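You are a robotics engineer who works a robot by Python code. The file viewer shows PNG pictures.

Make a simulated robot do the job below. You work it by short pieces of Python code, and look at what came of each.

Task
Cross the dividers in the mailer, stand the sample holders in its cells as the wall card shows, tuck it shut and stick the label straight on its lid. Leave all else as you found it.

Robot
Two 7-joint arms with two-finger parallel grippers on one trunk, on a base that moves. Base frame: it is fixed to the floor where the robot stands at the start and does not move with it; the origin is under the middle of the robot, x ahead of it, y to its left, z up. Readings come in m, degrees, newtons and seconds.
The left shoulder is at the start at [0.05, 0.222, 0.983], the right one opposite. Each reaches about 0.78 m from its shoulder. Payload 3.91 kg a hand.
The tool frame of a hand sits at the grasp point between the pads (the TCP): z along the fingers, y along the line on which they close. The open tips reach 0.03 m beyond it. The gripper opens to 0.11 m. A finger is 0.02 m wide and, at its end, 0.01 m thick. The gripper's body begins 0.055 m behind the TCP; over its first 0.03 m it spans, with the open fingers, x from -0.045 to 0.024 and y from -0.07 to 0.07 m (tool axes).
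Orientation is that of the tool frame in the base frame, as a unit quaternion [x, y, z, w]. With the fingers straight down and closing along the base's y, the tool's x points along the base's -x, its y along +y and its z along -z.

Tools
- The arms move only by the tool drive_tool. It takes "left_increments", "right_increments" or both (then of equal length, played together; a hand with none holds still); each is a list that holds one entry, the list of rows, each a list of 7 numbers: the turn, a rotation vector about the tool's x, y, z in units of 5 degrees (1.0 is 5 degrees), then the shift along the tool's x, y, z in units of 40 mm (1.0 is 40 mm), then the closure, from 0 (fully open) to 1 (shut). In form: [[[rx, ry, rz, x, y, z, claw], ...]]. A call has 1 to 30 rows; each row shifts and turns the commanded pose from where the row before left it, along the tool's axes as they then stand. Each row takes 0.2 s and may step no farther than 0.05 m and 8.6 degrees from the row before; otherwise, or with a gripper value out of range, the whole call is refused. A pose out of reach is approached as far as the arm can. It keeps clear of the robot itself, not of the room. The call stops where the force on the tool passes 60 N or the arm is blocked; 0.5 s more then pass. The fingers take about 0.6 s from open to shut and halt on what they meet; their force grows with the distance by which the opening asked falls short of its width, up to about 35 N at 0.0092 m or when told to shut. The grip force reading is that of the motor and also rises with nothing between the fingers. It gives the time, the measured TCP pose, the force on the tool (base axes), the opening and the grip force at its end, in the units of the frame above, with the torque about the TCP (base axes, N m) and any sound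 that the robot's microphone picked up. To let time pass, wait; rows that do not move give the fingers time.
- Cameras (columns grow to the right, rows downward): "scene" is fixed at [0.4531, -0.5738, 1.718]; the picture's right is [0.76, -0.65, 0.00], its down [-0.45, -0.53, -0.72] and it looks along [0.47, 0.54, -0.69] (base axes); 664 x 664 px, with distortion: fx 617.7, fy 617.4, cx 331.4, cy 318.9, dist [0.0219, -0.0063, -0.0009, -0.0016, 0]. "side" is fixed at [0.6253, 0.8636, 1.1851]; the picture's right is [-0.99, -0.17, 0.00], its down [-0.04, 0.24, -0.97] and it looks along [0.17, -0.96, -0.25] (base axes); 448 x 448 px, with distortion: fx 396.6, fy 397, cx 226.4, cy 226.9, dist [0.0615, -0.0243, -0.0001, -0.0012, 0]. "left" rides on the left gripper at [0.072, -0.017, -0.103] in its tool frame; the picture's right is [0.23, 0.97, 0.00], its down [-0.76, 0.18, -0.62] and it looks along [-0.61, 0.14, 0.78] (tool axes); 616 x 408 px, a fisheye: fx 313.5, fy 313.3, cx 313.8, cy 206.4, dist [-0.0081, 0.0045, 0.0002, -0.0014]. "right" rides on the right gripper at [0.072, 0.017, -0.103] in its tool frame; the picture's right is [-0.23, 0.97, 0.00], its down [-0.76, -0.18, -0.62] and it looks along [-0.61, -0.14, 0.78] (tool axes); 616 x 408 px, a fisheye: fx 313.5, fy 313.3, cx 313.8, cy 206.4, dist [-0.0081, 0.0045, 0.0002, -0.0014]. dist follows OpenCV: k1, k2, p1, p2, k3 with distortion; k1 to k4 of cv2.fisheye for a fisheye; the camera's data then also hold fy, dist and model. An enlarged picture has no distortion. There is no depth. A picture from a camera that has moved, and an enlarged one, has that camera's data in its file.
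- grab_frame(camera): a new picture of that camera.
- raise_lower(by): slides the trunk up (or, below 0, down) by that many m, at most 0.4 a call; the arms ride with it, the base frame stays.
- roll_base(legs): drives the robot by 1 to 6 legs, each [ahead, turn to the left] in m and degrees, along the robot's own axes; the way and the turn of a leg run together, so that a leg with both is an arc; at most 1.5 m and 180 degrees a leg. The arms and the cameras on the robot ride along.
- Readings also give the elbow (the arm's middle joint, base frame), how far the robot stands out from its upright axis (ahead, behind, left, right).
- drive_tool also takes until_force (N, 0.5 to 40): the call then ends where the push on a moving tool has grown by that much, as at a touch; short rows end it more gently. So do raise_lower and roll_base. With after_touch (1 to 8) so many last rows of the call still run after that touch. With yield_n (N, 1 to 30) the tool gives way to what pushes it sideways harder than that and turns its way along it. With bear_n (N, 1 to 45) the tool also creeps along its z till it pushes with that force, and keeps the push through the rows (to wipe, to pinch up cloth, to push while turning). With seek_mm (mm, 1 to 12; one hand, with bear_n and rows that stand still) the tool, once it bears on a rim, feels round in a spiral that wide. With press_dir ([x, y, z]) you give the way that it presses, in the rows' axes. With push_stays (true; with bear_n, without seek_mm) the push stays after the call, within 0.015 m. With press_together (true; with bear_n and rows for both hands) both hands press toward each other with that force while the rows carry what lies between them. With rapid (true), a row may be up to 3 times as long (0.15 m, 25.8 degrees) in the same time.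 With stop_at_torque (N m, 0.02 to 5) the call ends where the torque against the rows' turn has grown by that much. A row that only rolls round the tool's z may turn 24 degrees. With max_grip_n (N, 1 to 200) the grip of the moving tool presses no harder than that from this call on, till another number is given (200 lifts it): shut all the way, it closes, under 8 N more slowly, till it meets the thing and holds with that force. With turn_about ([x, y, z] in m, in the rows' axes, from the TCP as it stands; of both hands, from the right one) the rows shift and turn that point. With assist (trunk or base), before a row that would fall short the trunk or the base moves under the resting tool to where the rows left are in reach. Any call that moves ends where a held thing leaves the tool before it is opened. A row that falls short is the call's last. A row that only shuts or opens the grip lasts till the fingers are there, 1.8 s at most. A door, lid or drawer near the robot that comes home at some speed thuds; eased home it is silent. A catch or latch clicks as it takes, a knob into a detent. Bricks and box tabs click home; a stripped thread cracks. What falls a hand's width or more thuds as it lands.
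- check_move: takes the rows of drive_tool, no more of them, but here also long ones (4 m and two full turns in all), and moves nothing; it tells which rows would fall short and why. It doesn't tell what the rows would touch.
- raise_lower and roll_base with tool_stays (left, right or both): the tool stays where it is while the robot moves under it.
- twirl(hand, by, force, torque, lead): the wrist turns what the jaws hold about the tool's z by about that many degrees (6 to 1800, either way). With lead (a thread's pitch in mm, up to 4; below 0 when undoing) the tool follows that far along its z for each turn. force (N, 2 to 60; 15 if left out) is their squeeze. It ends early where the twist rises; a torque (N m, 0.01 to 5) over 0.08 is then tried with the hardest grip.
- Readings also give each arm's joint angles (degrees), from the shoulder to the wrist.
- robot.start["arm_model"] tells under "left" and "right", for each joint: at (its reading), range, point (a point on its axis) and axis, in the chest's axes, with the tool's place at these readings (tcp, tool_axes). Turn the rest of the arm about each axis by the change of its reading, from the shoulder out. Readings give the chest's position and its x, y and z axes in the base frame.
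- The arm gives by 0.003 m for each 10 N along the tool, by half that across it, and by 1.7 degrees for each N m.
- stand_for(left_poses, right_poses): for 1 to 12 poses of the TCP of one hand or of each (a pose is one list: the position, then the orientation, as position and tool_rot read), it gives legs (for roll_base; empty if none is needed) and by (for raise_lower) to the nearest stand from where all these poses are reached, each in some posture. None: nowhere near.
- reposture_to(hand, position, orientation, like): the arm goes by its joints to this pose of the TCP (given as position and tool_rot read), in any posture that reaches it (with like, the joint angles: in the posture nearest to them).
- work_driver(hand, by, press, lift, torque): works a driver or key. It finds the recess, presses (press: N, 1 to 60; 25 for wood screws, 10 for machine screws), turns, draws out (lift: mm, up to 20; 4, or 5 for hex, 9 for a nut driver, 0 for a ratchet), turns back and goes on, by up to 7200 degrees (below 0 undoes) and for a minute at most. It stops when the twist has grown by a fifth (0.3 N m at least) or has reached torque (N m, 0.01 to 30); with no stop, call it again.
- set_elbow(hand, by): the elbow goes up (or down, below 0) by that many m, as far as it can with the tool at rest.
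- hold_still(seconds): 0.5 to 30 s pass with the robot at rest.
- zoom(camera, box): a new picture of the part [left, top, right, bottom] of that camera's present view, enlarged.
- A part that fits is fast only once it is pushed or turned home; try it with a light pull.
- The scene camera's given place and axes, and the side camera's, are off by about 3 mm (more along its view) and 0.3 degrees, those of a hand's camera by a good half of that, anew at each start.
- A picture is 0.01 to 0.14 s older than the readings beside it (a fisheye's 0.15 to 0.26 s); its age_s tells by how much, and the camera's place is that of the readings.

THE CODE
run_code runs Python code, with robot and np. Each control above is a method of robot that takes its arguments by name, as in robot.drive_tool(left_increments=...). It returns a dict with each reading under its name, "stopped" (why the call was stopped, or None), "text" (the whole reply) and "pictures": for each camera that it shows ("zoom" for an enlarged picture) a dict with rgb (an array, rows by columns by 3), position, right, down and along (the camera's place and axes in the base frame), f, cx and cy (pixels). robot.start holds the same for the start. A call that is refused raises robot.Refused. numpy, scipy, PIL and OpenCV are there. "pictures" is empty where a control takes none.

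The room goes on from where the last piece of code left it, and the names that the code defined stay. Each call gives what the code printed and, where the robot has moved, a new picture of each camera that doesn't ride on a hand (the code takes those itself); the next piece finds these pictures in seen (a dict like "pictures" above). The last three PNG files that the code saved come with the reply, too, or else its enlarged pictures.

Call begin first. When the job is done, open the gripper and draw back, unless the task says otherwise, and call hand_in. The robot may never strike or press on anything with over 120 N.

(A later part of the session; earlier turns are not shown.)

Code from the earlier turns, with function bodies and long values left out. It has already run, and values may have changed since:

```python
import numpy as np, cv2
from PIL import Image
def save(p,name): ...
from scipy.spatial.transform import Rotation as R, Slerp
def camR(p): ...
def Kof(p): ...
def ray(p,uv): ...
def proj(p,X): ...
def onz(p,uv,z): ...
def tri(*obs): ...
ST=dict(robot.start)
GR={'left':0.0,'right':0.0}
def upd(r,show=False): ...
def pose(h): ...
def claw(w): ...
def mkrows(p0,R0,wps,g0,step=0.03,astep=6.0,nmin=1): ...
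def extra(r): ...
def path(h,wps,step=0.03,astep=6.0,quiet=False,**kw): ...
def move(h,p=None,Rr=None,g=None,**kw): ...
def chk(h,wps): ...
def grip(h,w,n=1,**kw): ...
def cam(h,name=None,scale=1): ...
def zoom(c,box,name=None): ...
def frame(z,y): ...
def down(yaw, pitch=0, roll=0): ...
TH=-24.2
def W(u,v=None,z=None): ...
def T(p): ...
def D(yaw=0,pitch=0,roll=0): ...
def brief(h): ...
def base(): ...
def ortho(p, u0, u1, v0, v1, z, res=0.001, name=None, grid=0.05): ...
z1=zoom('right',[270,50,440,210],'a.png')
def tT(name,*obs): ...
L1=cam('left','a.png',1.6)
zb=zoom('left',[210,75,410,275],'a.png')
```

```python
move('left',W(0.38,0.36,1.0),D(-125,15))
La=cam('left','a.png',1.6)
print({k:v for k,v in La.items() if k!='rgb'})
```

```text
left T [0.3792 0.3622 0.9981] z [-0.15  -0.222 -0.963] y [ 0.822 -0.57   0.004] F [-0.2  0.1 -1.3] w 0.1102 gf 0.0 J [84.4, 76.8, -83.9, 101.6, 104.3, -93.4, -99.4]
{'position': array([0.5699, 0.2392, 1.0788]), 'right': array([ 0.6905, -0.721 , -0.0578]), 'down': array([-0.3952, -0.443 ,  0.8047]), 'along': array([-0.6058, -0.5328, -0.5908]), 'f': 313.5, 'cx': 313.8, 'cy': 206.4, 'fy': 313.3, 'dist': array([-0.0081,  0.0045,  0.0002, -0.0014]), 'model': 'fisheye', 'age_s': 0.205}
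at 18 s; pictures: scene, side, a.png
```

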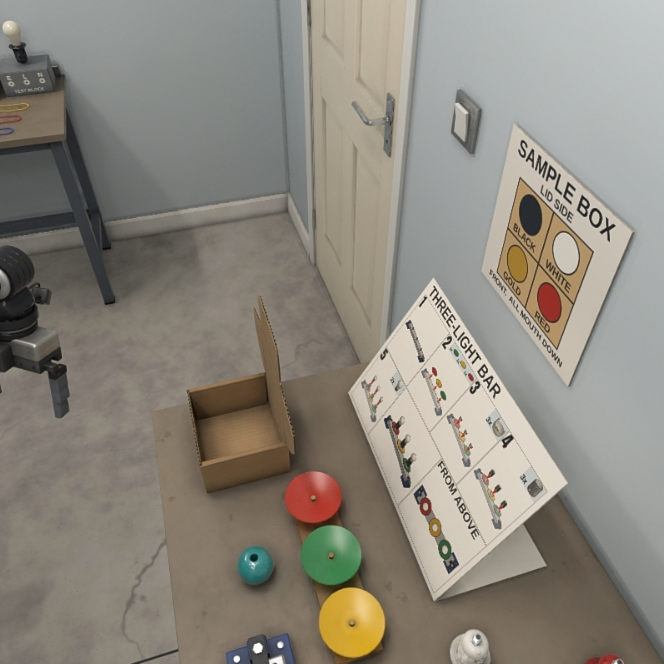

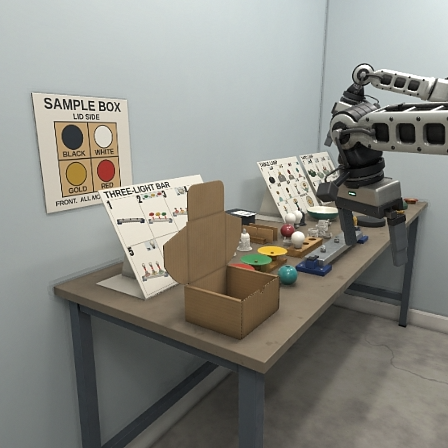

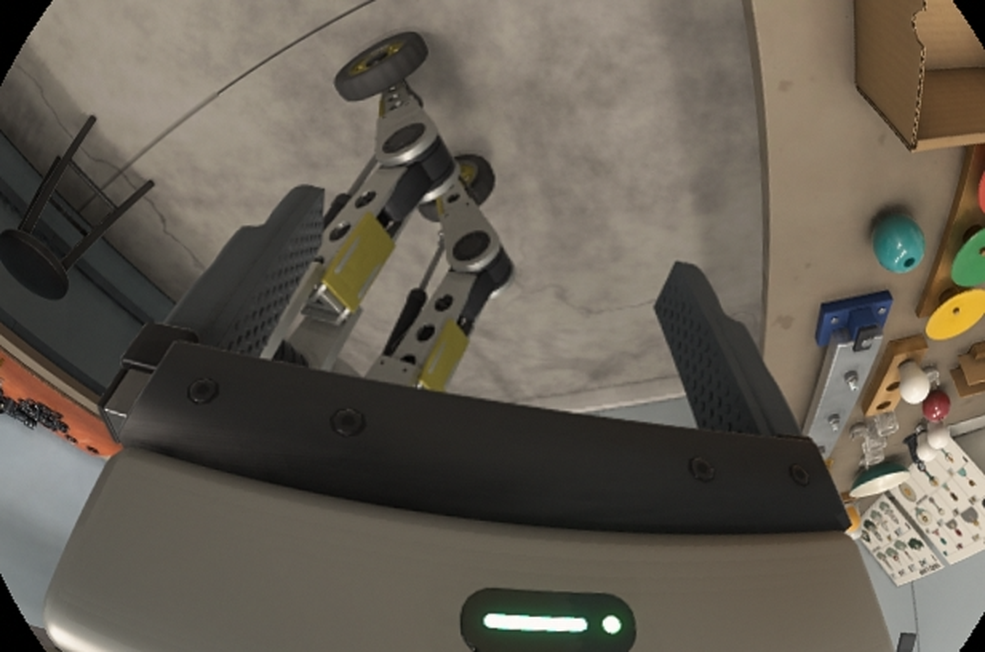

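```python
move('left',W(0.25,0.52,0.90),D(-100,35))
Lb=cam('left','a.png',1.6)
print(T(Lb['position']))
# rectify onto plane v=0.1
def plane_img(p,o,ex,ey,nx,ny,res,name=None):
    X,Y=np.meshgrid(np.arange(nx)*res,np.arange(ny)*res)
    P=W(np.array(o)[None]+X.reshape(-1,1)*np.array(ex)[None]+Y.reshape(-1,1)*np.array(ey)[None])
    uv=proj(p,P).reshape(ny,nx,2).astype(np.float32)
    im=cv2.remap(np.ascontiguousarray(p['rgb']).astype(np.uint8),uv[...,0],uv[...,1],cv2.INTER_CUBIC)
    if name: Image.fromarray(im).save(name)
    return im
im=plane_img(Lb,[0.6,0.1,1.3],[-1,0,0],[0,0,-1],500,650,0.002)
for u in np.arange(-0.3,0.6,0.1): x=int((0.6-u)/0.002); cv2.line(im,(x,0),(x,650),(0,255,255),1); cv2.putText(im,'%.1f'%u,(x,12),0,0.4,(255,255,0),1)
for z in np.arange(0.1,1.3,0.1): y=int((1.3-z)/0.002); cv2.line(im,(0,y),(500,y),(0,255,255),1); cv2.putText(im,'%.1f'%z,(0,y),0,0.4,(255,255,0),1)
Image.fromarray(im).save('b.png')
```

```text
left T [0.2501 0.5183 0.9005] z [-0.095 -0.562 -0.821] y [ 0.985 -0.174  0.005] F [-0.5 -0.2  0.1] w 0.1102 gf 0.1 J [68.6, 97.6, -96.8, 79.8, 128.6, -82.9, -129.0]
[0.2547 0.6392 0.9443]
at 20 s; pictures: scene, side, a.png, b.png
```

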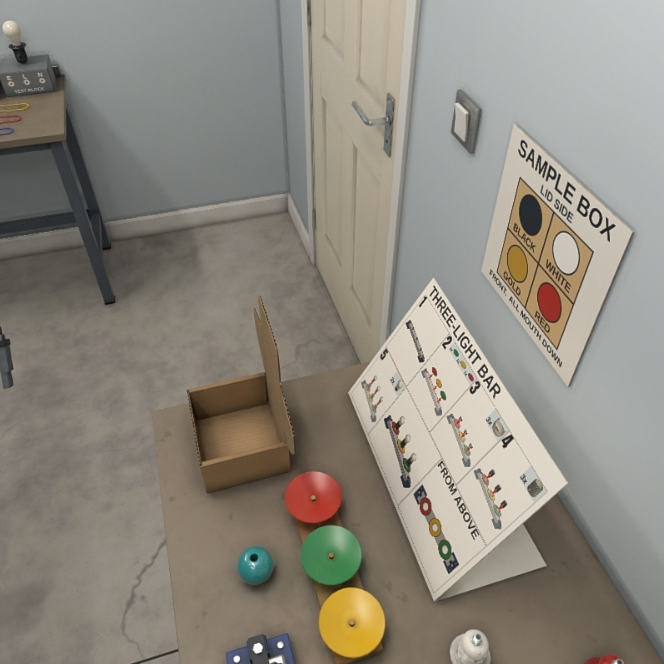

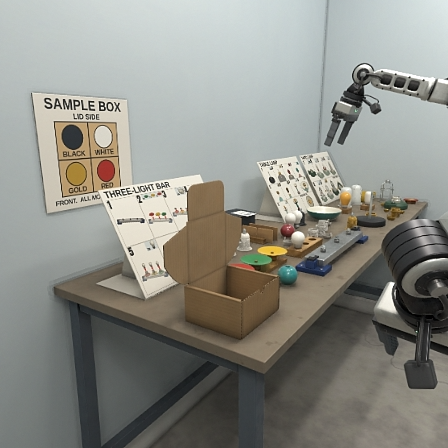

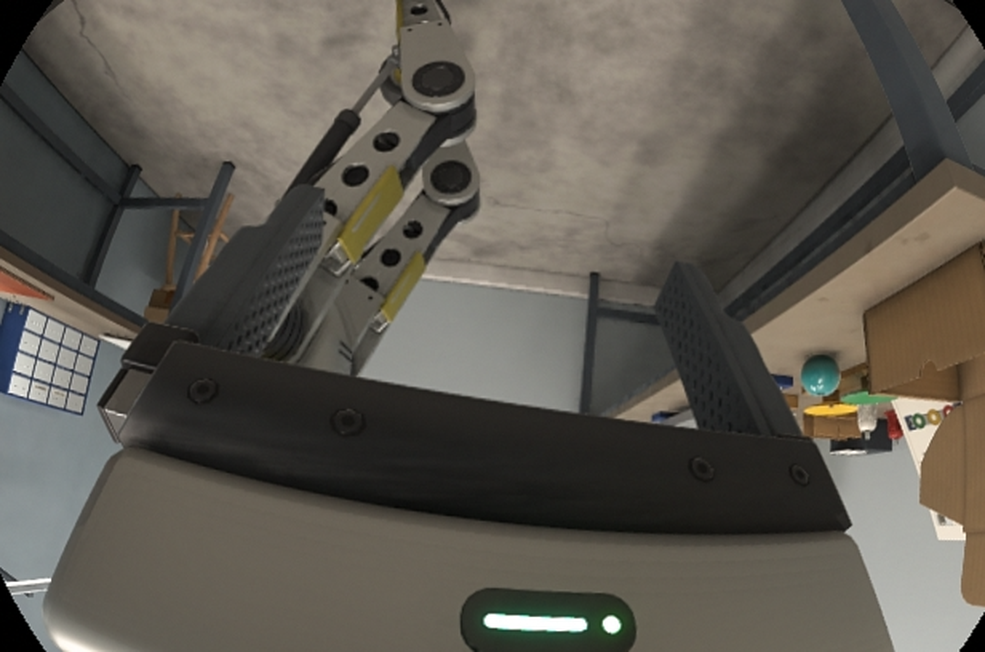

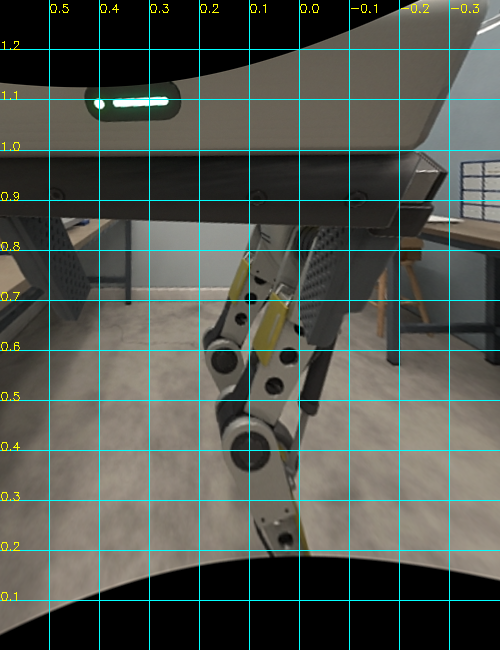

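```python
path('left',[(W(0.28,0.46,1.05),D(-40,5)),(W(0.28,0.42,1.14),D(0,10))])
move('right',W(0.42,-0.25,1.13),D(0,10))
J=list(ST['right_joint angles']); like=J[:4]+[J[4]+180,-J[5],J[6]+180]
p,Rr=pose('right')
try:
    r=upd(robot.reposture_to(hand='right',position=list(p),orientation=list(Rr.as_quat()),like=like)); print(extra(r)); brief('right')
except Exception as e: print(e)
base()
```

```text
left T [0.2816 0.4214 1.1396] z [ 0.164  0.003 -0.986] y [-0.     1.     0.003] F [-0.8 -0.   0.2] w 0.1102 gf 0.0 J [76.3, 102.3, -46.0, 122.4, 105.7, -105.1, 24.2]
right T [ 0.4208 -0.2501  1.1307] z [ 0.18   0.006 -0.984] y [-0.002  1.     0.006] F [0.7 0.7 0.4] w 0.1097 gf 0.1 J [109.1, 58.6, -86.1, 110.9, -81.5, 98.5, -127.0]

right T [ 0.4201 -0.2504  1.1304] z [ 0.176  0.005 -0.984] y [-0.002  1.     0.005] F [-0.2  0.   0.4] w 0.1097 gf 0.0 J [105.8, 58.4, -82.4, 110.9, 97.4, -100.2, 53.2]
base T [-0.0032 -0.0014] hd -0.4 chest z 1.1814 out [0.455, 0.293, 0.58, 0.53] t 32.1
at 32 s; pictures: scene, side
```

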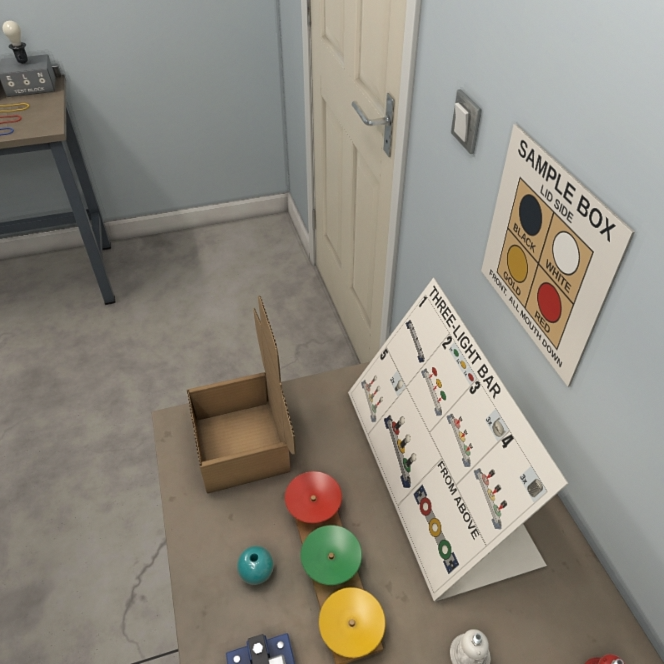

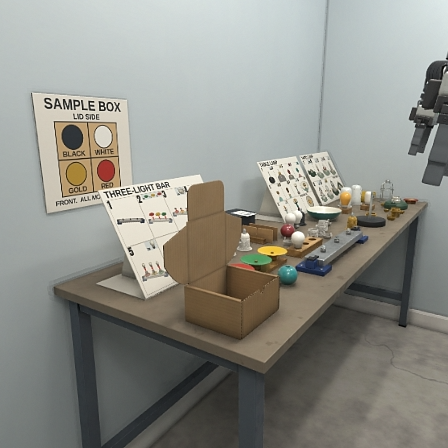

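```python
def bpose():
    x,y,hd=ST['robot x, y, heading']; return T([x,y,0])[:2],hd-TH
def wrap(a): return (a+180)%360-180
def goto(u,v,hd=0,back=False):
    b,h=bpose(); d=np.array([u,v])-b; a=np.degrees(np.arctan2(d[1],d[0])); L=float(np.linalg.norm(d))
    if back: a+=180; L=-L
    legs=[[0,float(wrap(a-h))],[L,0],[0,float(wrap(hd-a))]]
    legs=[l for l in legs if abs(l[0])>0.003 or abs(l[1])>0.5]
    r=upd(robot.roll_base(legs=legs)); print(legs,extra(r)); base(); return r
goto(0.25,0.06,0)
brief('left');brief('right')
```

```text
[[0, 14.038696114684257], [0.26053911007277764, 0], [0, -13.638696114684251]] 
base T [0.2528 0.0655] hd 0.6 chest z 1.1813 out [0.455, 0.293, 0.579, 0.53] t 35.9
left T [0.5304 0.4878 1.1393] z [ 0.17   0.005 -0.985] y [-0.01   1.     0.003] F [-0.1 -0.4 -0.1] w 0.1102 gf 0.0 J [76.8, 102.7, -46.9, 122.7, 105.6, -104.6, 24.0]
right T [ 0.6769 -0.1831  1.1306] z [ 0.178  0.009 -0.984] y [-0.012  1.     0.006] F [-0.1 -0.  -0.6] w 0.1097 gf 0.1 J [105.8, 58.4, -82.3, 110.9, 97.5, -100.2, 53.2]
at 36 s; pictures: scene, side
```

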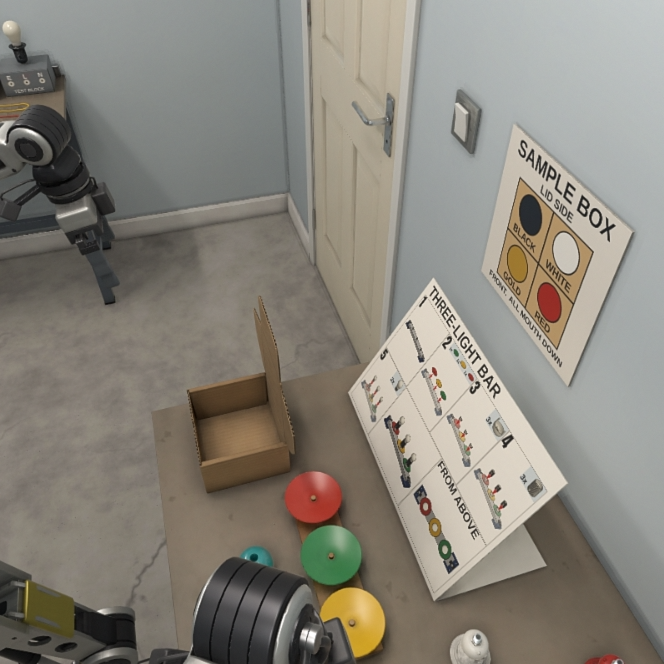

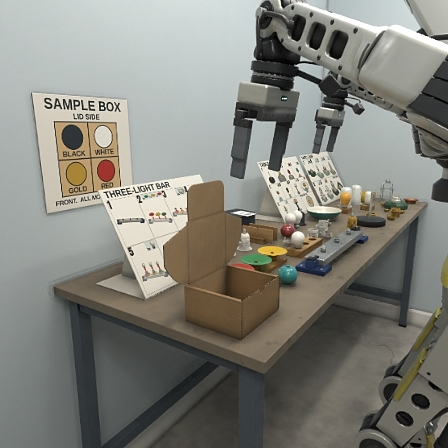

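```python
t0=ST['t']
r=upd(robot.roll_base(legs=[[0.11,0]])); print(extra(r),ST['t']-t0); base()
r=upd(robot.raise_lower(by=-0.04)); base()
move('right',W(0.90,-0.235,0.96),D(0,0))
R1=cam('right','a.png',1.6)
```

```text
1.5
base T [0.3658 0.0632] hd 0.6 chest z 1.1811 out [0.456, 0.293, 0.579, 0.53] t 37.4
base T [0.3664 0.0632] hd 0.6 chest z 1.1444 out [0.455, 0.293, 0.579, 0.53] t 38.5
right T [ 0.8991 -0.2348  0.9597] z [ 0.    -0.002 -1.   ] y [-0.003  1.    -0.002] F [-0.7  0.3  1.2] w 0.1097 gf 0.1 J [89.8, 46.8, -88.7, 75.8, 89.5, -91.0, 29.2]
at 40 s; pictures: scene, side, a.png
```

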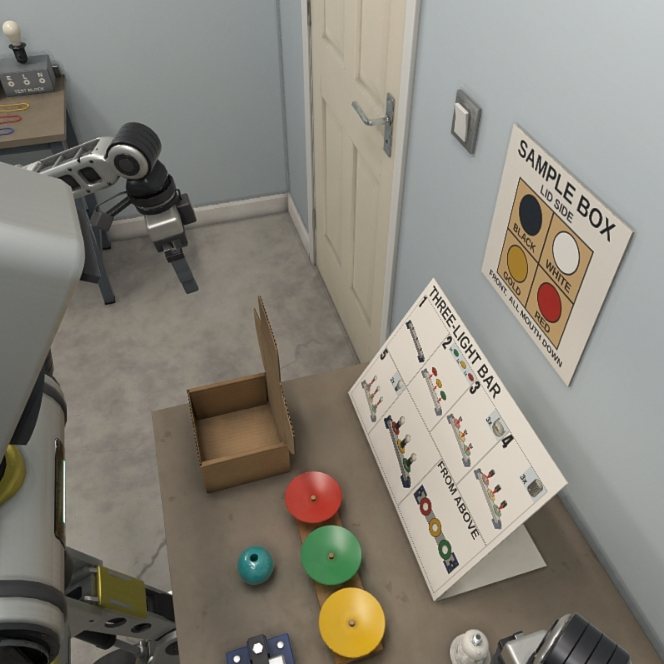

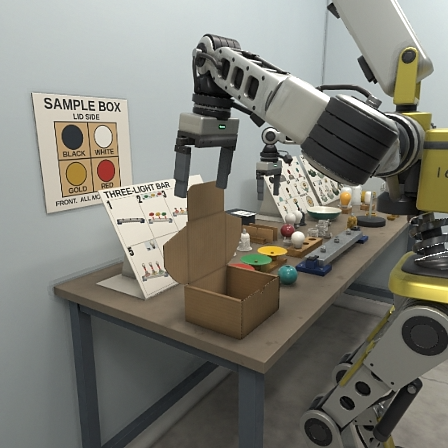

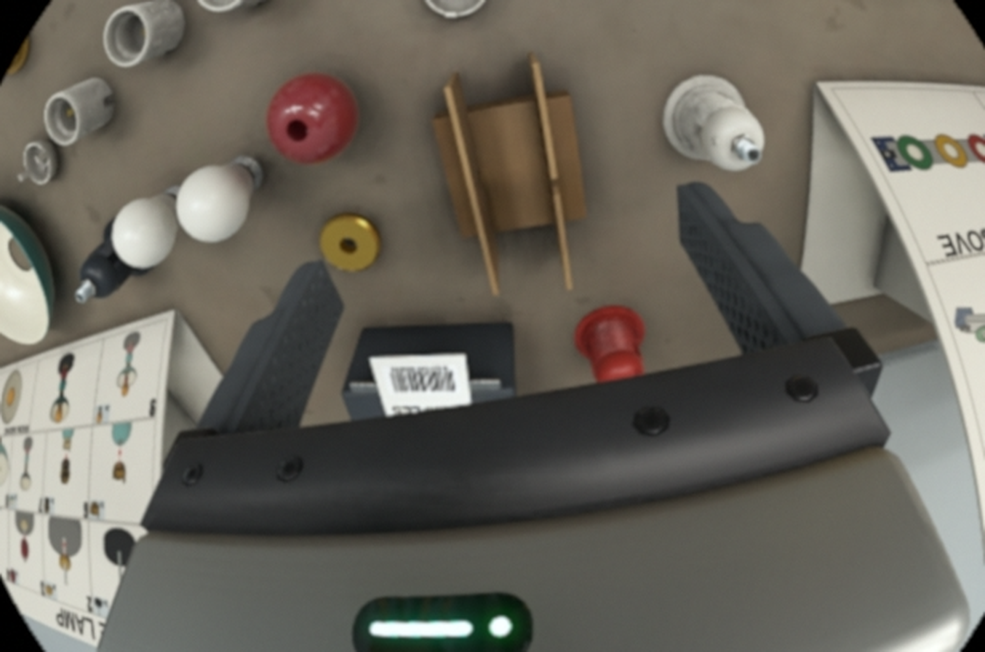

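```python
def zoomT(c,ctr,size,name=None,p=None):
    # zoom on a table-frame point, size in m
    if p is None: p=robot.grab_frame(camera=c)['pictures'][c]
    X=W(np.array(ctr,float)); uv=proj(p,X); h=size/2/np.linalg.norm(X-p['position'])*p['f']
    H,Wd=p['rgb'].shape[:2]; h=min(h,H/2-1)
    cx=np.clip(uv[0],h,Wd-h); cy=np.clip(uv[1],h,H-h)
    return zoom(c,[cx-h,cy-h,cx+h,cy+h],name)
move('right',W(0.93,-0.245,0.90),D(0,0))
Z1=zoomT('right',[0.92,-0.235,0.815],0.17,'a.png')
move('right',W(0.925,-0.215,0.90),D(-90,0))
Z2=zoomT('right',[0.925,-0.235,0.81],0.18,'b.png')
```

```text
right T [ 0.9307 -0.245   0.9008] z [-0.002  0.002 -1.   ] y [0.005 1.    0.002] F [0.1 0.  0.3] w 0.1097 gf 0.1 J [83.5, 40.3, -89.1, 61.7, 87.3, -84.8, 22.1]
right T [ 0.9249 -0.2154  0.899 ] z [-0.001  0.003 -1.   ] y [ 1.     0.005 -0.001] F [-0.2  0.4  0. ] w 0.1097 gf 0.1 J [83.9, 39.2, -90.2, 65.6, 87.5, -84.5, 117.0]
at 45 s; pictures: scene, side, a.png, b.png
```

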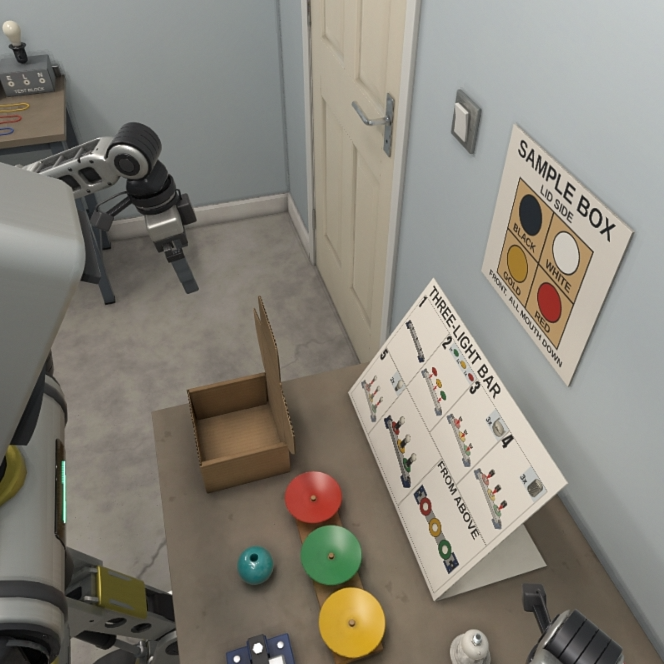

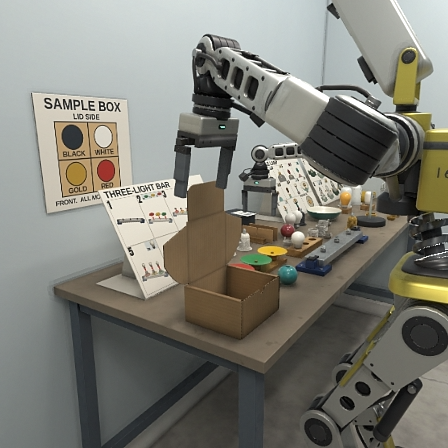

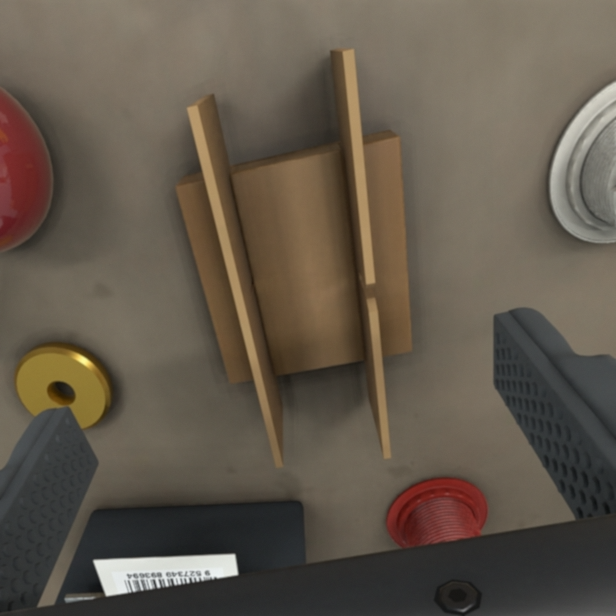

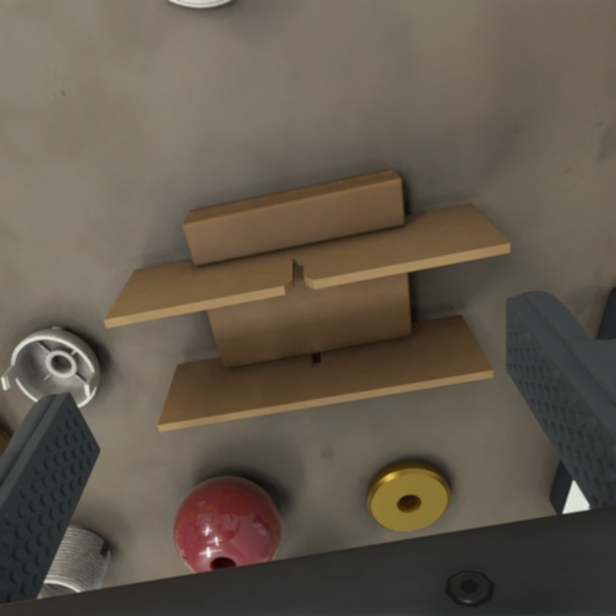

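```python
Af=tT('A front top',(Z1,(348,50)),(Z2,(106,324)))
Ar=tT('A rear top',(Z1,(387.5,458)),(Z2,(510,248)))
Bf=tT('B front top',(Z1,(193,107)),(Z2,(159,428.5)))
Br=tT('B rear top',(Z1,(279,466)),(Z2,(493,374.5)))
s1=tT('A slot f',(Z1,(370,282)),(Z2,(285,291)))
s2=tT('A slot r',(Z1,(372,298)),(Z2,(316,285)))
tT('A front bot',(Z1,(332,51)),(Z2,(135,269)))
tT('B front bot',(Z1,(213,96)),(Z2,(177,365)))
tT('rack top FL',(Z1,(399,136)),(Z2,(183,225)))
tT('rack top RL',(Z1,(411,351)),(Z2,(402,176)))
print(np.linalg.norm(Af-Ar),np.linalg.norm(Bf-Br),(Af+Ar)/2,(Bf+Br)/2,(s1+s2)/2)
print(np.degrees(np.arctan2((Ar-Af)[1],(Ar-Af)[0])),np.degrees(np.arctan2((Br-Bf)[1],(Br-Bf)[0])))
print(T(onz(Z1,[(343,50),(353,49),(188,108),(198,105)],0.819)))
```

```text
A front top [ 0.8621 -0.2091  0.8131] [0.0009, 0.0009]
A rear top [ 0.997  -0.2144  0.8134] [0.0011, 0.0011]
B front top [ 0.8646 -0.2533  0.8138] [0.001, 0.001]
B rear top [ 0.9911 -0.2591  0.813 ] [0.0008, 0.0008]
A slot f [ 0.9244 -0.2118  0.813 ] [0.0008, 0.0008]
A slot r [ 0.9334 -0.2127  0.8077] [0.001, 0.001]
A front bot [ 0.862  -0.209   0.7598] [0.002, 0.002]
B front bot [ 0.8649 -0.2523  0.7642] [0.0015, 0.0015]
rack top FL [ 0.8903 -0.1926  0.7766] [0.001, 0.001]
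rack top RL [ 0.9712 -0.1952  0.7746] [0.0014, 0.0014]
0.13500046891449374 0.12671436036383504 [ 0.9295 -0.2118  0.8132] [ 0.9278 -0.2562  0.8134] [ 0.9289 -0.2122  0.8103]
-2.25498649839626 -2.593923235396651
[[ 0.8623 -0.2116  0.819 ]
 [ 0.8627 -0.209   0.819 ]
 [ 0.8649 -0.2547  0.819 ]
 [ 0.8649 -0.2518  0.819 ]]
at 45 s; pictures: none, as the robot has not moved
```

```python
PO={}
def snap(h,ctr,size,name):
    z=zoomT(h,ctr,size,name); z['tool']=pose(h); return z
Z2['tool']=pose('right')
Z1['tool']=(W(0.9307,-0.245,0.9008),None)
move('right',W(0.90,-0.19,0.91),D(-55,20))
Z3=snap('right',[0.925,-0.235,0.81],0.18,'a.png')
move('right',W(0.925,-0.24,0.92),D(0,0))
move('right',W(0.925,-0.27,0.91),D(80,5))
Z4=snap('right',[0.925,-0.235,0.81],0.18,'b.png')
grip('right',0.0)
Z5=zoom('right',[250,70,400,220],'c.png'); Z5['tool']=pose('right')
```

```text
right T [ 0.9    -0.1901  0.9096] z [ 0.202 -0.284 -0.937] y [0.816 0.578 0.001] F [-0.4  0.8  0.1] w 0.1097 gf 0.1 J [88.8, 40.6, -99.2, 88.1, 69.5, -85.0, 105.5]
right T [ 0.925  -0.2405  0.919 ] z [-0.     0.002 -1.   ] y [0.007 1.    0.002] F [-0.2 -0.3 -0.8] w 0.1097 gf 0.1 J [87.9, 41.7, -93.8, 65.2, 90.9, -84.6, 24.4]
right T [ 0.9268 -0.2697  0.9107] z [ 0.011  0.088 -0.996] y [-0.984  0.177  0.005] F [-0.3  0.3 -0.2] w 0.1097 gf 0.2 J [86.1, 44.8, -92.5, 61.3, 94.7, -82.1, -63.4]
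right T [ 0.9269 -0.2699  0.9107] z [ 0.01   0.088 -0.996] y [-0.985  0.174  0.005] F [ 0.1 -0.4  0.3] w 0.0 gf 24.8 J [86.1, 44.8, -92.5, 61.2, 94.7, -82.1, -63.5]
at 54 s; pictures: scene, side, a.png, b.png, c.png
```

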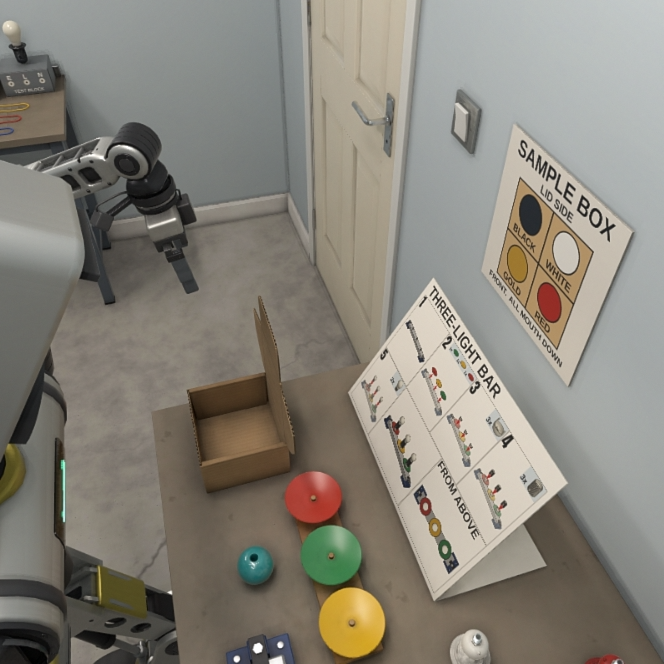

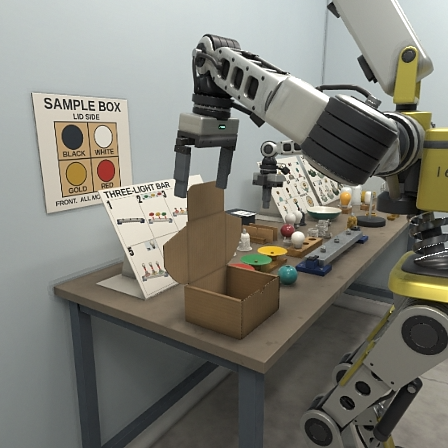

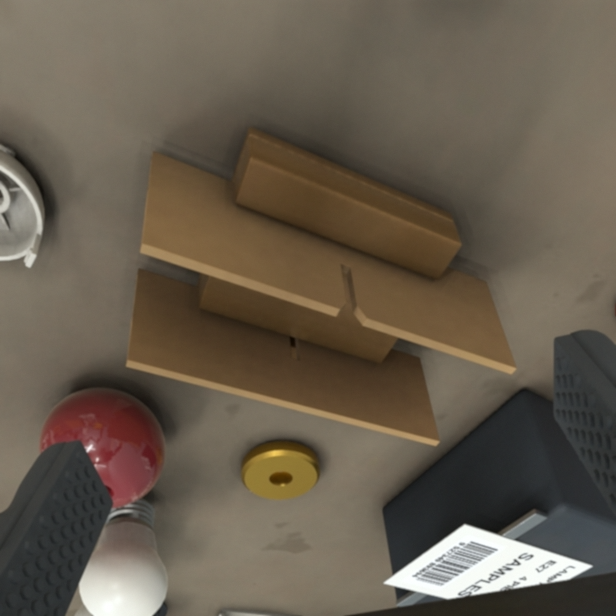

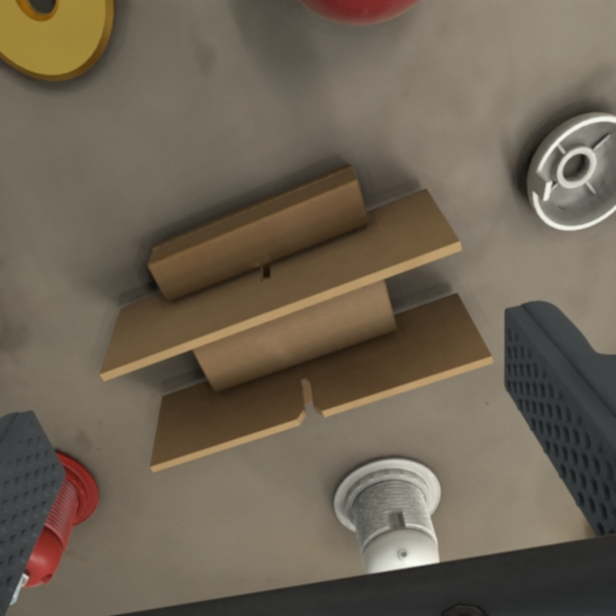

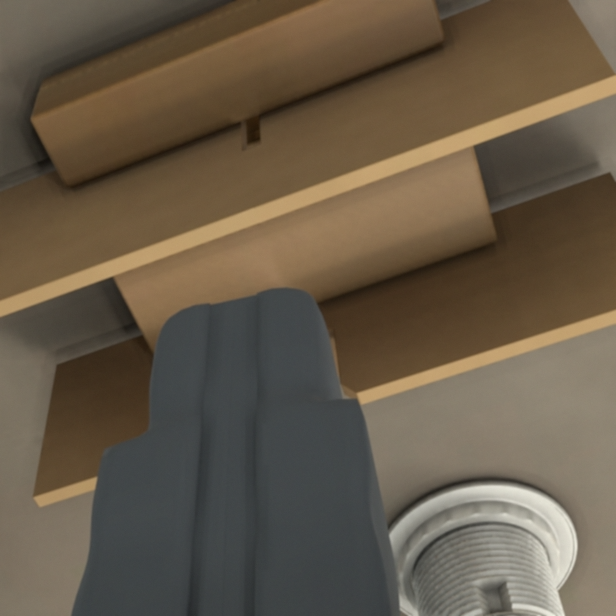

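```python
from scipy.optimize import least_squares
Z1['tool']=(None,D(0,0)); z1['tool']=(None,D(0,20))
obs={'Af':[(Z1,(348,50)),(Z2,(106,324)),(Z3,(141,248.5)),(Z4,(492,360.5)),(z1,(275,182))],
'Ar':[(Z1,(387.5,458)),(Z2,(510,248)),(Z3,(515,371)),(Z4,(152,469)),(z1,(291,377))],
'Bf':[(Z1,(193,107)),(Z2,(159,428.5)),(Z3,(127,364)),(Z4,(461,246)),(z1,(186,207))],
'Br':[(Z1,(279,466)),(Z2,(493,374.5)),(Z3,(438,443)),(Z4,(101.5,377)),(z1,(216,386))],
'rFL':[(Z1,(399,136)),(Z2,(183,225)),(Z3,(251,156))],
'rRL':[(Z1,(411,351)),(Z2,(402,176)),(Z3,(462,243))],
'rFR':[(Z1,(176,187)),(Z4,(358,179)),(z1,(150,187))],
'rRR':[(Z1,(229,382)),(Z4,(148,265)),(z1,(175,319))],
'labFL':[(Z1,(236,554)),(Z3,(466,524)),(z1,(186,447))],
'labFR':[(Z1,(94,560)),(Z3,(384,583)),(z1,(86,454))]}
def corr(p,c):
    Rt=p['tool'][1]; q=dict(p); q['position']=np.array(p['position'])+Rt.apply(c[:3])
    dR=R.from_rotvec(Rt.apply(c[3:]))
    for k in('right','down','along'): q[k]=dR.apply(p[k])
    return q
keys=list(obs)
X0=np.concatenate([tri(*obs[k])[0] for k in keys])
def res(x):
    c=x[:6];o=[]
    for i,k in enumerate(keys):
        for p,uv in obs[k]: o+=list((proj(corr(p,c),x[6+3*i:9+3*i])-uv)/1.2)
    return np.array(o+list(c[:3]/0.002)+list(c[3:]/np.radians(0.2)))
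s=least_squares(res,np.r_[np.zeros(6),X0],x_scale=0.001)
CAL={'right':s.x[:6],'left':np.zeros(6)}
print(s.x[:3]*1000,np.degrees(s.x[3:6]),np.sqrt(np.mean(s.fun**2)))
PT={k:T(s.x[6+3*i:9+3*i]) for i,k in enumerate(keys)}
for k in keys: print(k,PT[k])
def intool(p,uv,axis,val,c=None):
    q=corr(p,c) if c is not None else p
    P,Rt=p['tool']; o=Rt.inv().apply(q['position']-P); d=Rt.inv().apply(ray(q,uv)); return o+d*(val-o[axis])/d[axis]
print('tip',intool(Z5,(233,300),2,0.03),intool(Z5,(233,300),2,0.03,CAL['right']),intool(Z5,(233,300),0,0.006,CAL['right']))
```

```text
[ 1.5344  1.1809 -5.1708] [-0.0276  0.1212  0.0627] 1.5335029461724827
Af [ 0.8611 -0.2079  0.8164]
Ar [ 0.9981 -0.213   0.8153]
Bf [ 0.8634 -0.2527  0.8168]
Br [ 0.992  -0.258   0.8157]
rFL [ 0.8896 -0.1912  0.7768]
rRL [ 0.9721 -0.194   0.7757]
rFR [ 0.8856 -0.2715  0.7729]
rRR [ 0.9657 -0.2757  0.7817]
labFL [ 1.0199 -0.2843  0.835 ]
labFR [ 1.0084 -0.3448  0.8358]
tip [0.0097 0.0013 0.03  ] [0.0092 0.0019 0.03  ] [0.006  0.0009 0.0369]
at 54 s; pictures: none, as the robot has not moved
```

```python
for k in('rFR','rRR'): obs.pop(k)
keys=list(obs)
X0=np.concatenate([tri(*obs[k])[0] for k in keys])
s=least_squares(res,np.r_[np.zeros(6),X0],x_scale=0.001,loss='soft_l1')
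CAL={'right':s.x[:6],'left':np.zeros(6)}
print(s.x[:3]*1000,np.degrees(s.x[3:6]),np.sqrt(np.mean(s.fun**2))); print(s.fun.round(1))
PT={k:T(s.x[6+3*i:9+3*i]) for i,k in enumerate(keys)}
for k in keys: print(k,PT[k])
print('tip',intool(Z5,(233,300),2,0.03,CAL['right']))
```

```text
[-0.171   0.9326 -3.2672] [-0.0281  0.2596 -0.0269] 1.1013290463200542
[ 1.  -0.6 -0.7  2.1  1.3  0.5 -1.9 -1.   0.6 -1.   1.3 -0.6  0.2  0.1 -1.5  0.3 -3.6 -0.   1.2 -0.2  0.6 -0.5 -0.6  2.   0.1 -0.2 -2.6  0.  -0.4
 -0.   1.9  0.2 -0.3  0.2 -1.7  0.1 -2.5 -0.1  1.  -0.5  0.1 -0.6  0.2  0.6  0.7 -0.1  0.8 -0.6  0.6  2.3  0.2 -0.4  0.6  0.6 -1.2 -0.6 -0.3  0.6
  0.5  0.3 -2.6 -0.9 -0.2  1.6 -0.1  0.5 -1.6 -0.1  1.3 -0.1]
Af [ 0.862  -0.2084  0.8164]
Ar [ 0.9976 -0.2133  0.8153]
Bf [ 0.8645 -0.2528  0.8169]
Br [ 0.9915 -0.2576  0.8158]
rFL [ 0.8902 -0.1918  0.7775]
rRL [ 0.9716 -0.1945  0.7765]
labFL [ 1.0191 -0.2837  0.8348]
labFR [ 1.0075 -0.3436  0.8358]
tip [0.0087 0.002  0.03  ]
at 54 s; pictures: none, as the robot has not moved
```

```python
def snap(h,ctr,size,name=None):
    z=zoomT(h,ctr,size,name); z['tool']=pose(h); q=corr(z,CAL[h]); q['raw']=z; return q
def mark(p,pts,name,col=(255,0,0)):
    im=np.ascontiguousarray(p['rgb']).astype(np.uint8).copy()
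    for uv in np.atleast_2d(proj(p,W(np.array(pts,float)))):
        cv2.drawMarker(im,(int(round(uv[0])),int(round(uv[1]))),col,cv2.MARKER_CROSS,9,1)
    Image.fromarray(im).save(name)
aB=-2.2
dB=np.array([np.cos(np.radians(aB)),np.sin(np.radians(aB)),0])
Bc=np.array([0.928,-0.2555,0.816]); Ac=np.array([0.9296,-0.2112,0.816])
gB=Bc+0.022*dB
move('right',W(gB[0],gB[1],0.90),D(aB),claw(0.028))
move('right',W(gB[0],gB[1],0.852),D(aB),step=0.015)
q=snap('right',[gB[0]-0.02,gB[1],0.816],0.12,'a.png')
mark(q,[PT['Bf'],PT['Br'],gB,PT['Af']],'a.png')
```

```text
right T [ 0.9478 -0.2584  0.8994] z [ 0.003 -0.004 -1.   ] y [ 0.038  0.999 -0.003] F [-0.4 -0.2 -0.1] w 0.028 gf 0.1 J [86.4, 37.0, -95.3, 53.0, 92.0, -82.1, 18.8]
right T [ 0.9503 -0.254   0.852 ] z [ 0.004 -0.001 -1.   ] y [ 0.038  0.999 -0.001] F [-0.8  0.2 -0.5] w 0.028 gf 0.1 J [81.0, 34.5, -94.8, 48.9, 90.8, -77.5, 17.3]
at 58 s; pictures: scene, side, a.png
```

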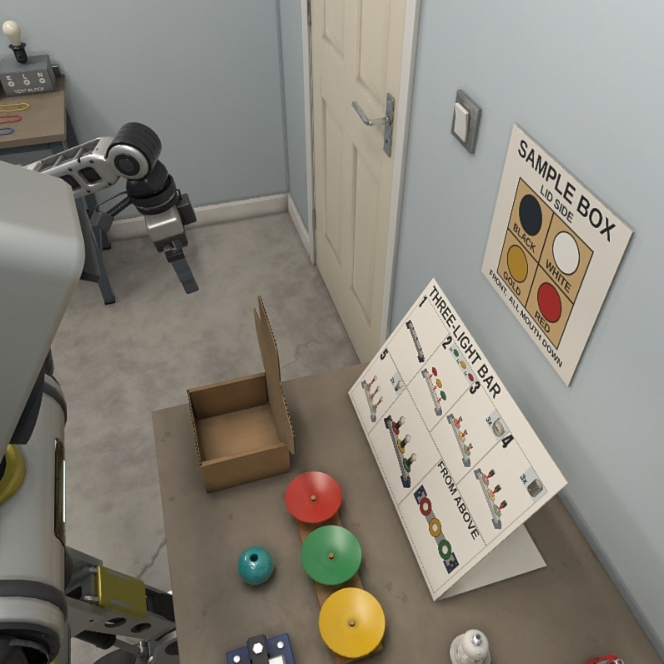

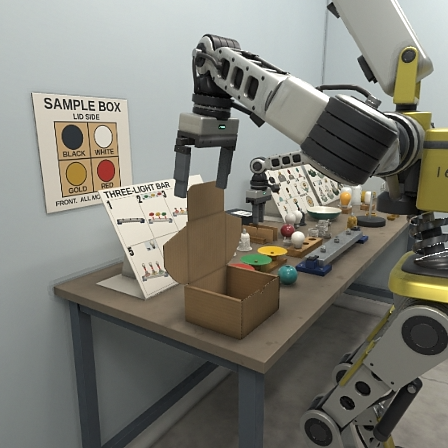

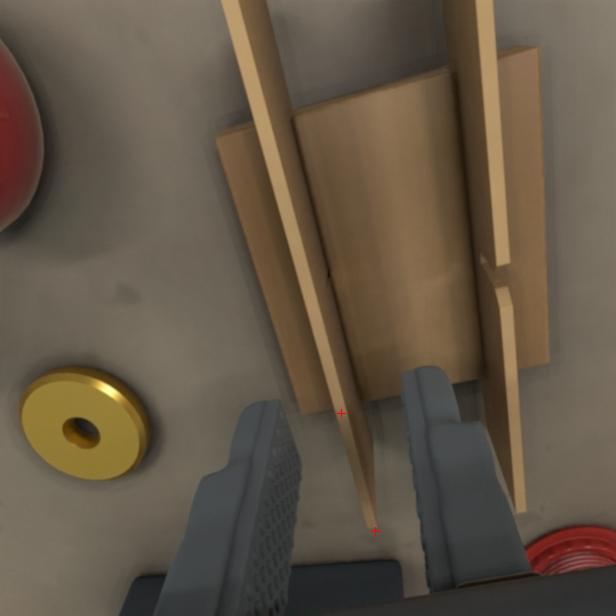

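```python
def still(h,n=2):
    return upd(robot.drive_tool(**{h+'_increments':[[[0,0,0,0,0,0,GR[h]]]*n]}))
def path(h,wps,step=0.03,astep=6.0,quiet=False,settle=True,**kw):
    p0,R0=pose(h)
    rows=mkrows(p0,R0,wps,GR[h],step,astep)
    if settle and not any(k in kw for k in('until_force','bear_n','yield_n','after_touch')): rows+= [[0,0,0,0,0,0,rows[-1][6]]]
    r=None
    for i in range(0,len(rows),30):
        r=upd(robot.drive_tool(**{h+'_increments':[rows[i:i+30]]},**kw))
        GR[h]=rows[i:i+30][-1][6]
        e=extra(r)
        if e: print('  >',e)
        if r.get('stopped'): break
    if not quiet: brief(h)
    return r
def fine(h,p,Rr,tol=0.0007,n=3,**kw):
    for i in range(n):
        p0,R0=pose(h)
        if np.linalg.norm(p0-p)<tol and (R0.inv()*Rr).magnitude()<np.radians(0.4): break
        r=path(h,[(p,Rr)],quiet=True,**kw)
        if r.get('stopped'): break
    brief(h)
fine('right',W(gB[0],gB[1],0.83),D(aB),step=0.01)
grip('right',0.008)
grip('right',0.0,max_grip_n=15)
still('right');brief('right')
gpose=pose('right')
move('right',W(gB[0],gB[1],0.85),D(aB),step=0.005)
q=snap('right',[gB[0]-0.02,gB[1],0.826],0.14,'a.png')
zoom('side',[222,190,292,260],'b.png');
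```

```text
right T [ 0.9489 -0.2561  0.8289] z [ 0.005  0.005 -1.   ] y [0.046 0.999 0.005] F [-0.9  0.3 -0.7] w 0.028 gf 0.0 J [78.3, 33.6, -94.2, 46.3, 90.5, -75.3, 16.0]
right T [ 0.9489 -0.2561  0.8289] z [ 0.005  0.005 -1.   ] y [0.046 0.999 0.005] F [-1.2 -0.2 -0.1] w 0.0083 gf 0.1 J [78.3, 33.6, -94.2, 46.3, 90.5, -75.3, 16.0]
right T [ 0.9488 -0.256   0.8289] z [ 0.005  0.005 -1.   ] y [0.046 0.999 0.005] F [-0.6 -0.2 -0.5] w 0.0019 gf 34.9 J [78.3, 33.6, -94.2, 46.3, 90.5, -75.3, 16.0]
right T [ 0.9489 -0.256   0.8289] z [ 0.005  0.005 -1.   ] y [0.046 0.999 0.005] F [-0.7  0.1 -0.1] w 0.0018 gf 15.2 J [78.3, 33.6, -94.2, 46.3, 90.5, -75.3, 16.1]
right T [ 0.949  -0.2573  0.8492] z [ 0.003 -0.006 -1.   ] y [ 0.038  0.999 -0.005] F [ 0.1  0.2 -0.4] w 0.0022 gf 15.4 J [80.4, 34.4, -93.8, 48.1, 90.0, -77.9, 16.6]
at 63 s; pictures: scene, side, a.png, b.png
```

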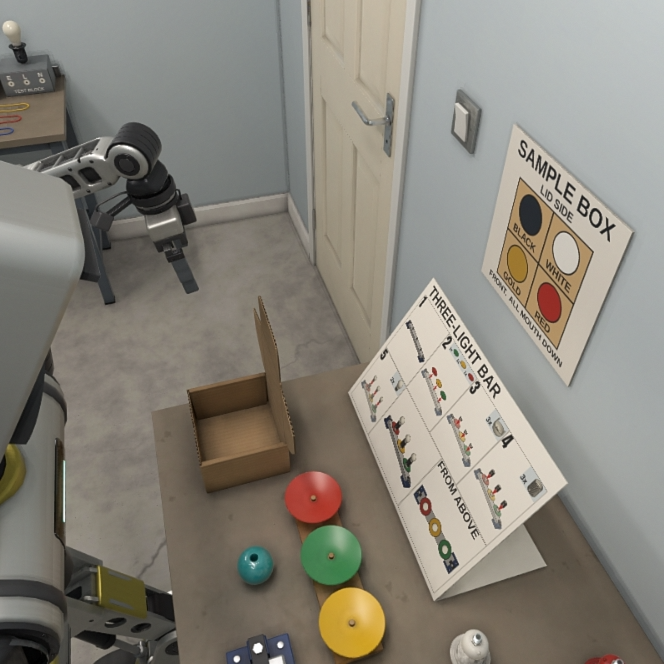

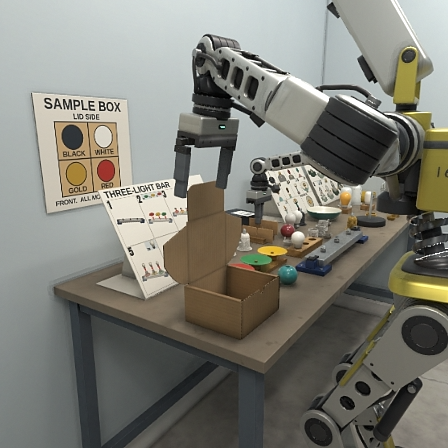

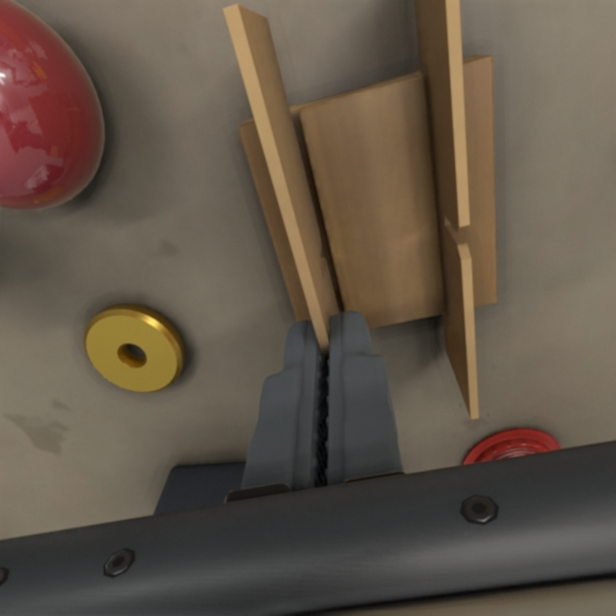

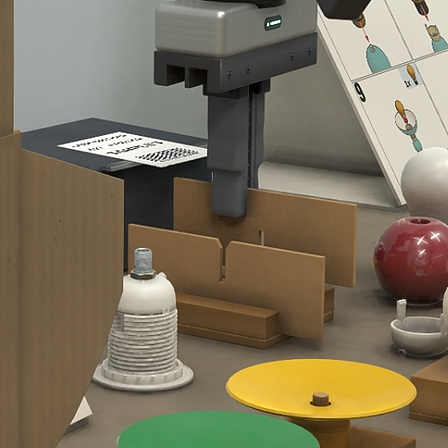

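```python
Bin=gpose[1].inv().apply(W(Bc)-gpose[0]); print('B top centre in tool',Bin)
move('right',W(gB[0],gB[1],0.905),D(aB))
Rx=D(aB-90)
def tcp_for(pt,Rr,off): return W(np.array(pt,float))-Rr.apply(off)
off=np.array([Bin[0],0,Bin[2]])
move('right',tcp_for(Ac+[0,0,0.075],Rx,off),Rx)
fine('right',tcp_for(Ac+[0,0,0.056],Rx,off),Rx,step=0.006)
q=snap('right',Ac,0.09,'a.png')
mark(q,[Ac],'a.png')
zs1=zoom('side',[232,205,282,255],'b.png');
```

```text
B top centre in tool [ 0.021  -0.0005  0.0128]
right T [ 0.9504 -0.2559  0.9049] z [-0.005  0.007 -1.   ] y [0.036 0.999 0.007] F [ 0.5  0.2 -0.6] w 0.0022 gf 14.9 J [87.6, 36.1, -96.5, 51.3, 93.9, -82.7, 17.7]
right T [ 0.929  -0.2314  0.9051] z [ 0.003  0.001 -1.   ] y [ 0.999 -0.043  0.003] F [ 0.5  0.4 -0.4] w 0.0022 gf 15.7 J [87.5, 39.8, -95.7, 63.4, 91.3, -82.5, 116.7]
right T [ 0.9289 -0.2328  0.8849] z [-0.001 -0.002 -1.   ] y [ 0.999 -0.038 -0.001] F [-0.2 -0.6 -0.6] w 0.0022 gf 14.9 J [85.3, 39.3, -95.6, 62.6, 90.7, -80.8, 116.1]
at 70 s; pictures: scene, side, a.png, b.png
```

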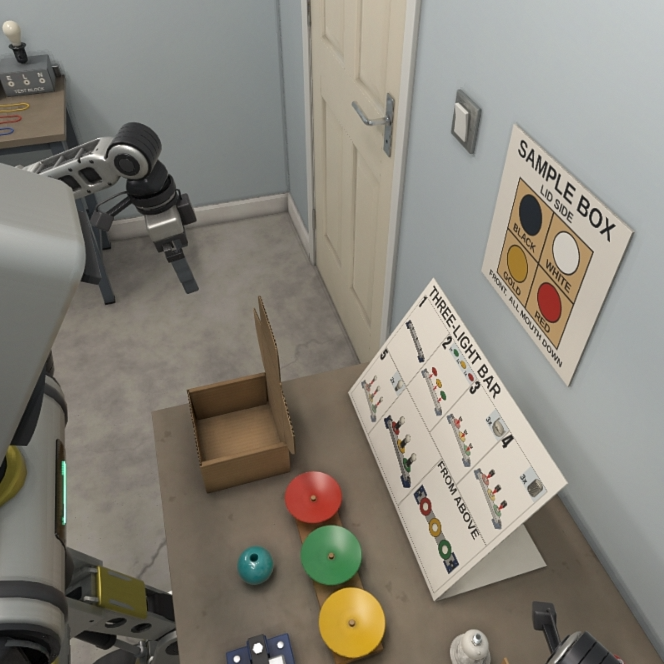

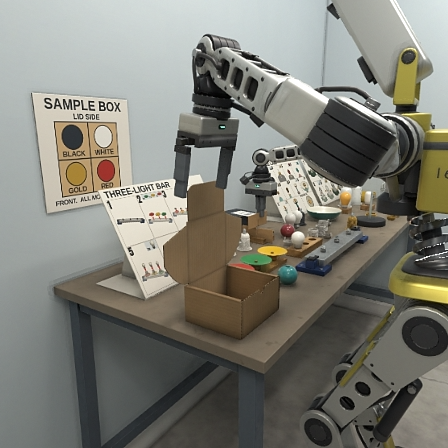

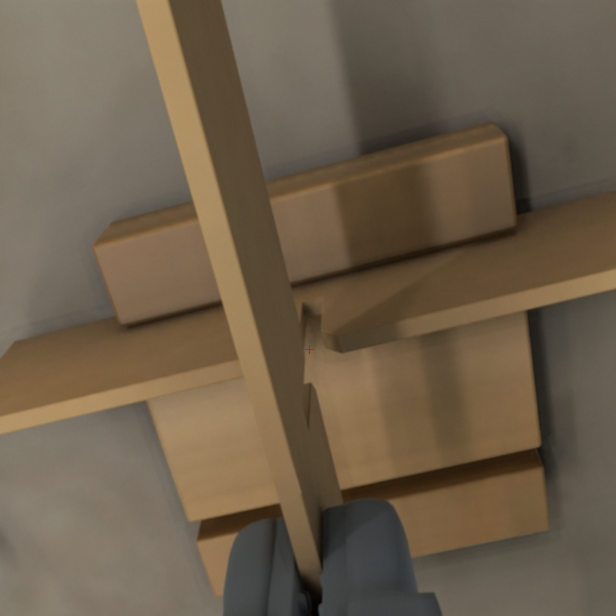

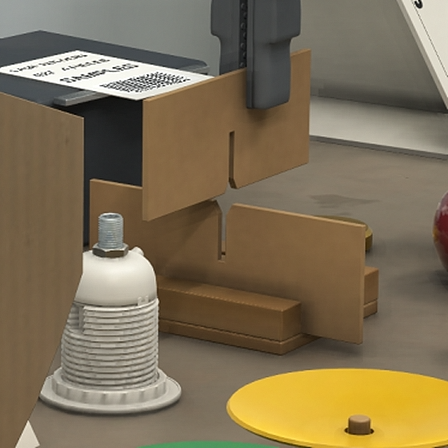

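```python
def ptool(p,pt):
    P,Rt=p['tool']; return proj(p,P+Rt.apply(np.array(pt,float)))
print(ptool(q,[[0.0165,0.0015,0.0628],[0.0255,0.0015,0.0628],[0.019,0.0015,0.0378],[0.023,0.0015,0.0378],[0.05,0.0015,0.0128],[0.05,-0.0015,0.0128],[0.05,0.0015,0.0628]]))
print(intool(q,(311,383),2,0.0628),intool(q,(307,426),2,0.0378),intool(q,(220,0),2,0.0628),intool(q,(174,0),2,0.0128),intool(q,(137,0),2,0.0128),intool(q,(342,502),2,0.0628))
print(T(onz(q,[(342,351),(338,337),(0,433),(0,417),(615,291),(615,273)],0.816)))
```

```text
[[325.0166 389.2778]
 [312.2698 335.678 ]
 [319.9037 431.8294]
 [313.4501 405.7542]
 [251.0019 250.8678]
 [224.7415 257.571 ]
 [272.8592 169.9577]]
[ 0.0181 -0.0006  0.0628] [ 0.0203 -0.0002  0.0378] [ 0.0713 -0.0002  0.0628] [0.073  0.0004 0.0128] [ 0.0738 -0.003   0.0128] [-0.0041 -0.0003  0.0628]
[[ 0.9349 -0.2129  0.816 ]
 [ 0.9349 -0.2105  0.816 ]
 [ 0.8719 -0.2107  0.816 ]
 [ 0.8732 -0.208   0.816 ]
 [ 0.9808 -0.2154  0.816 ]
 [ 0.9811 -0.2126  0.816 ]]
at 70 s; pictures: none, as the robot has not moved
```

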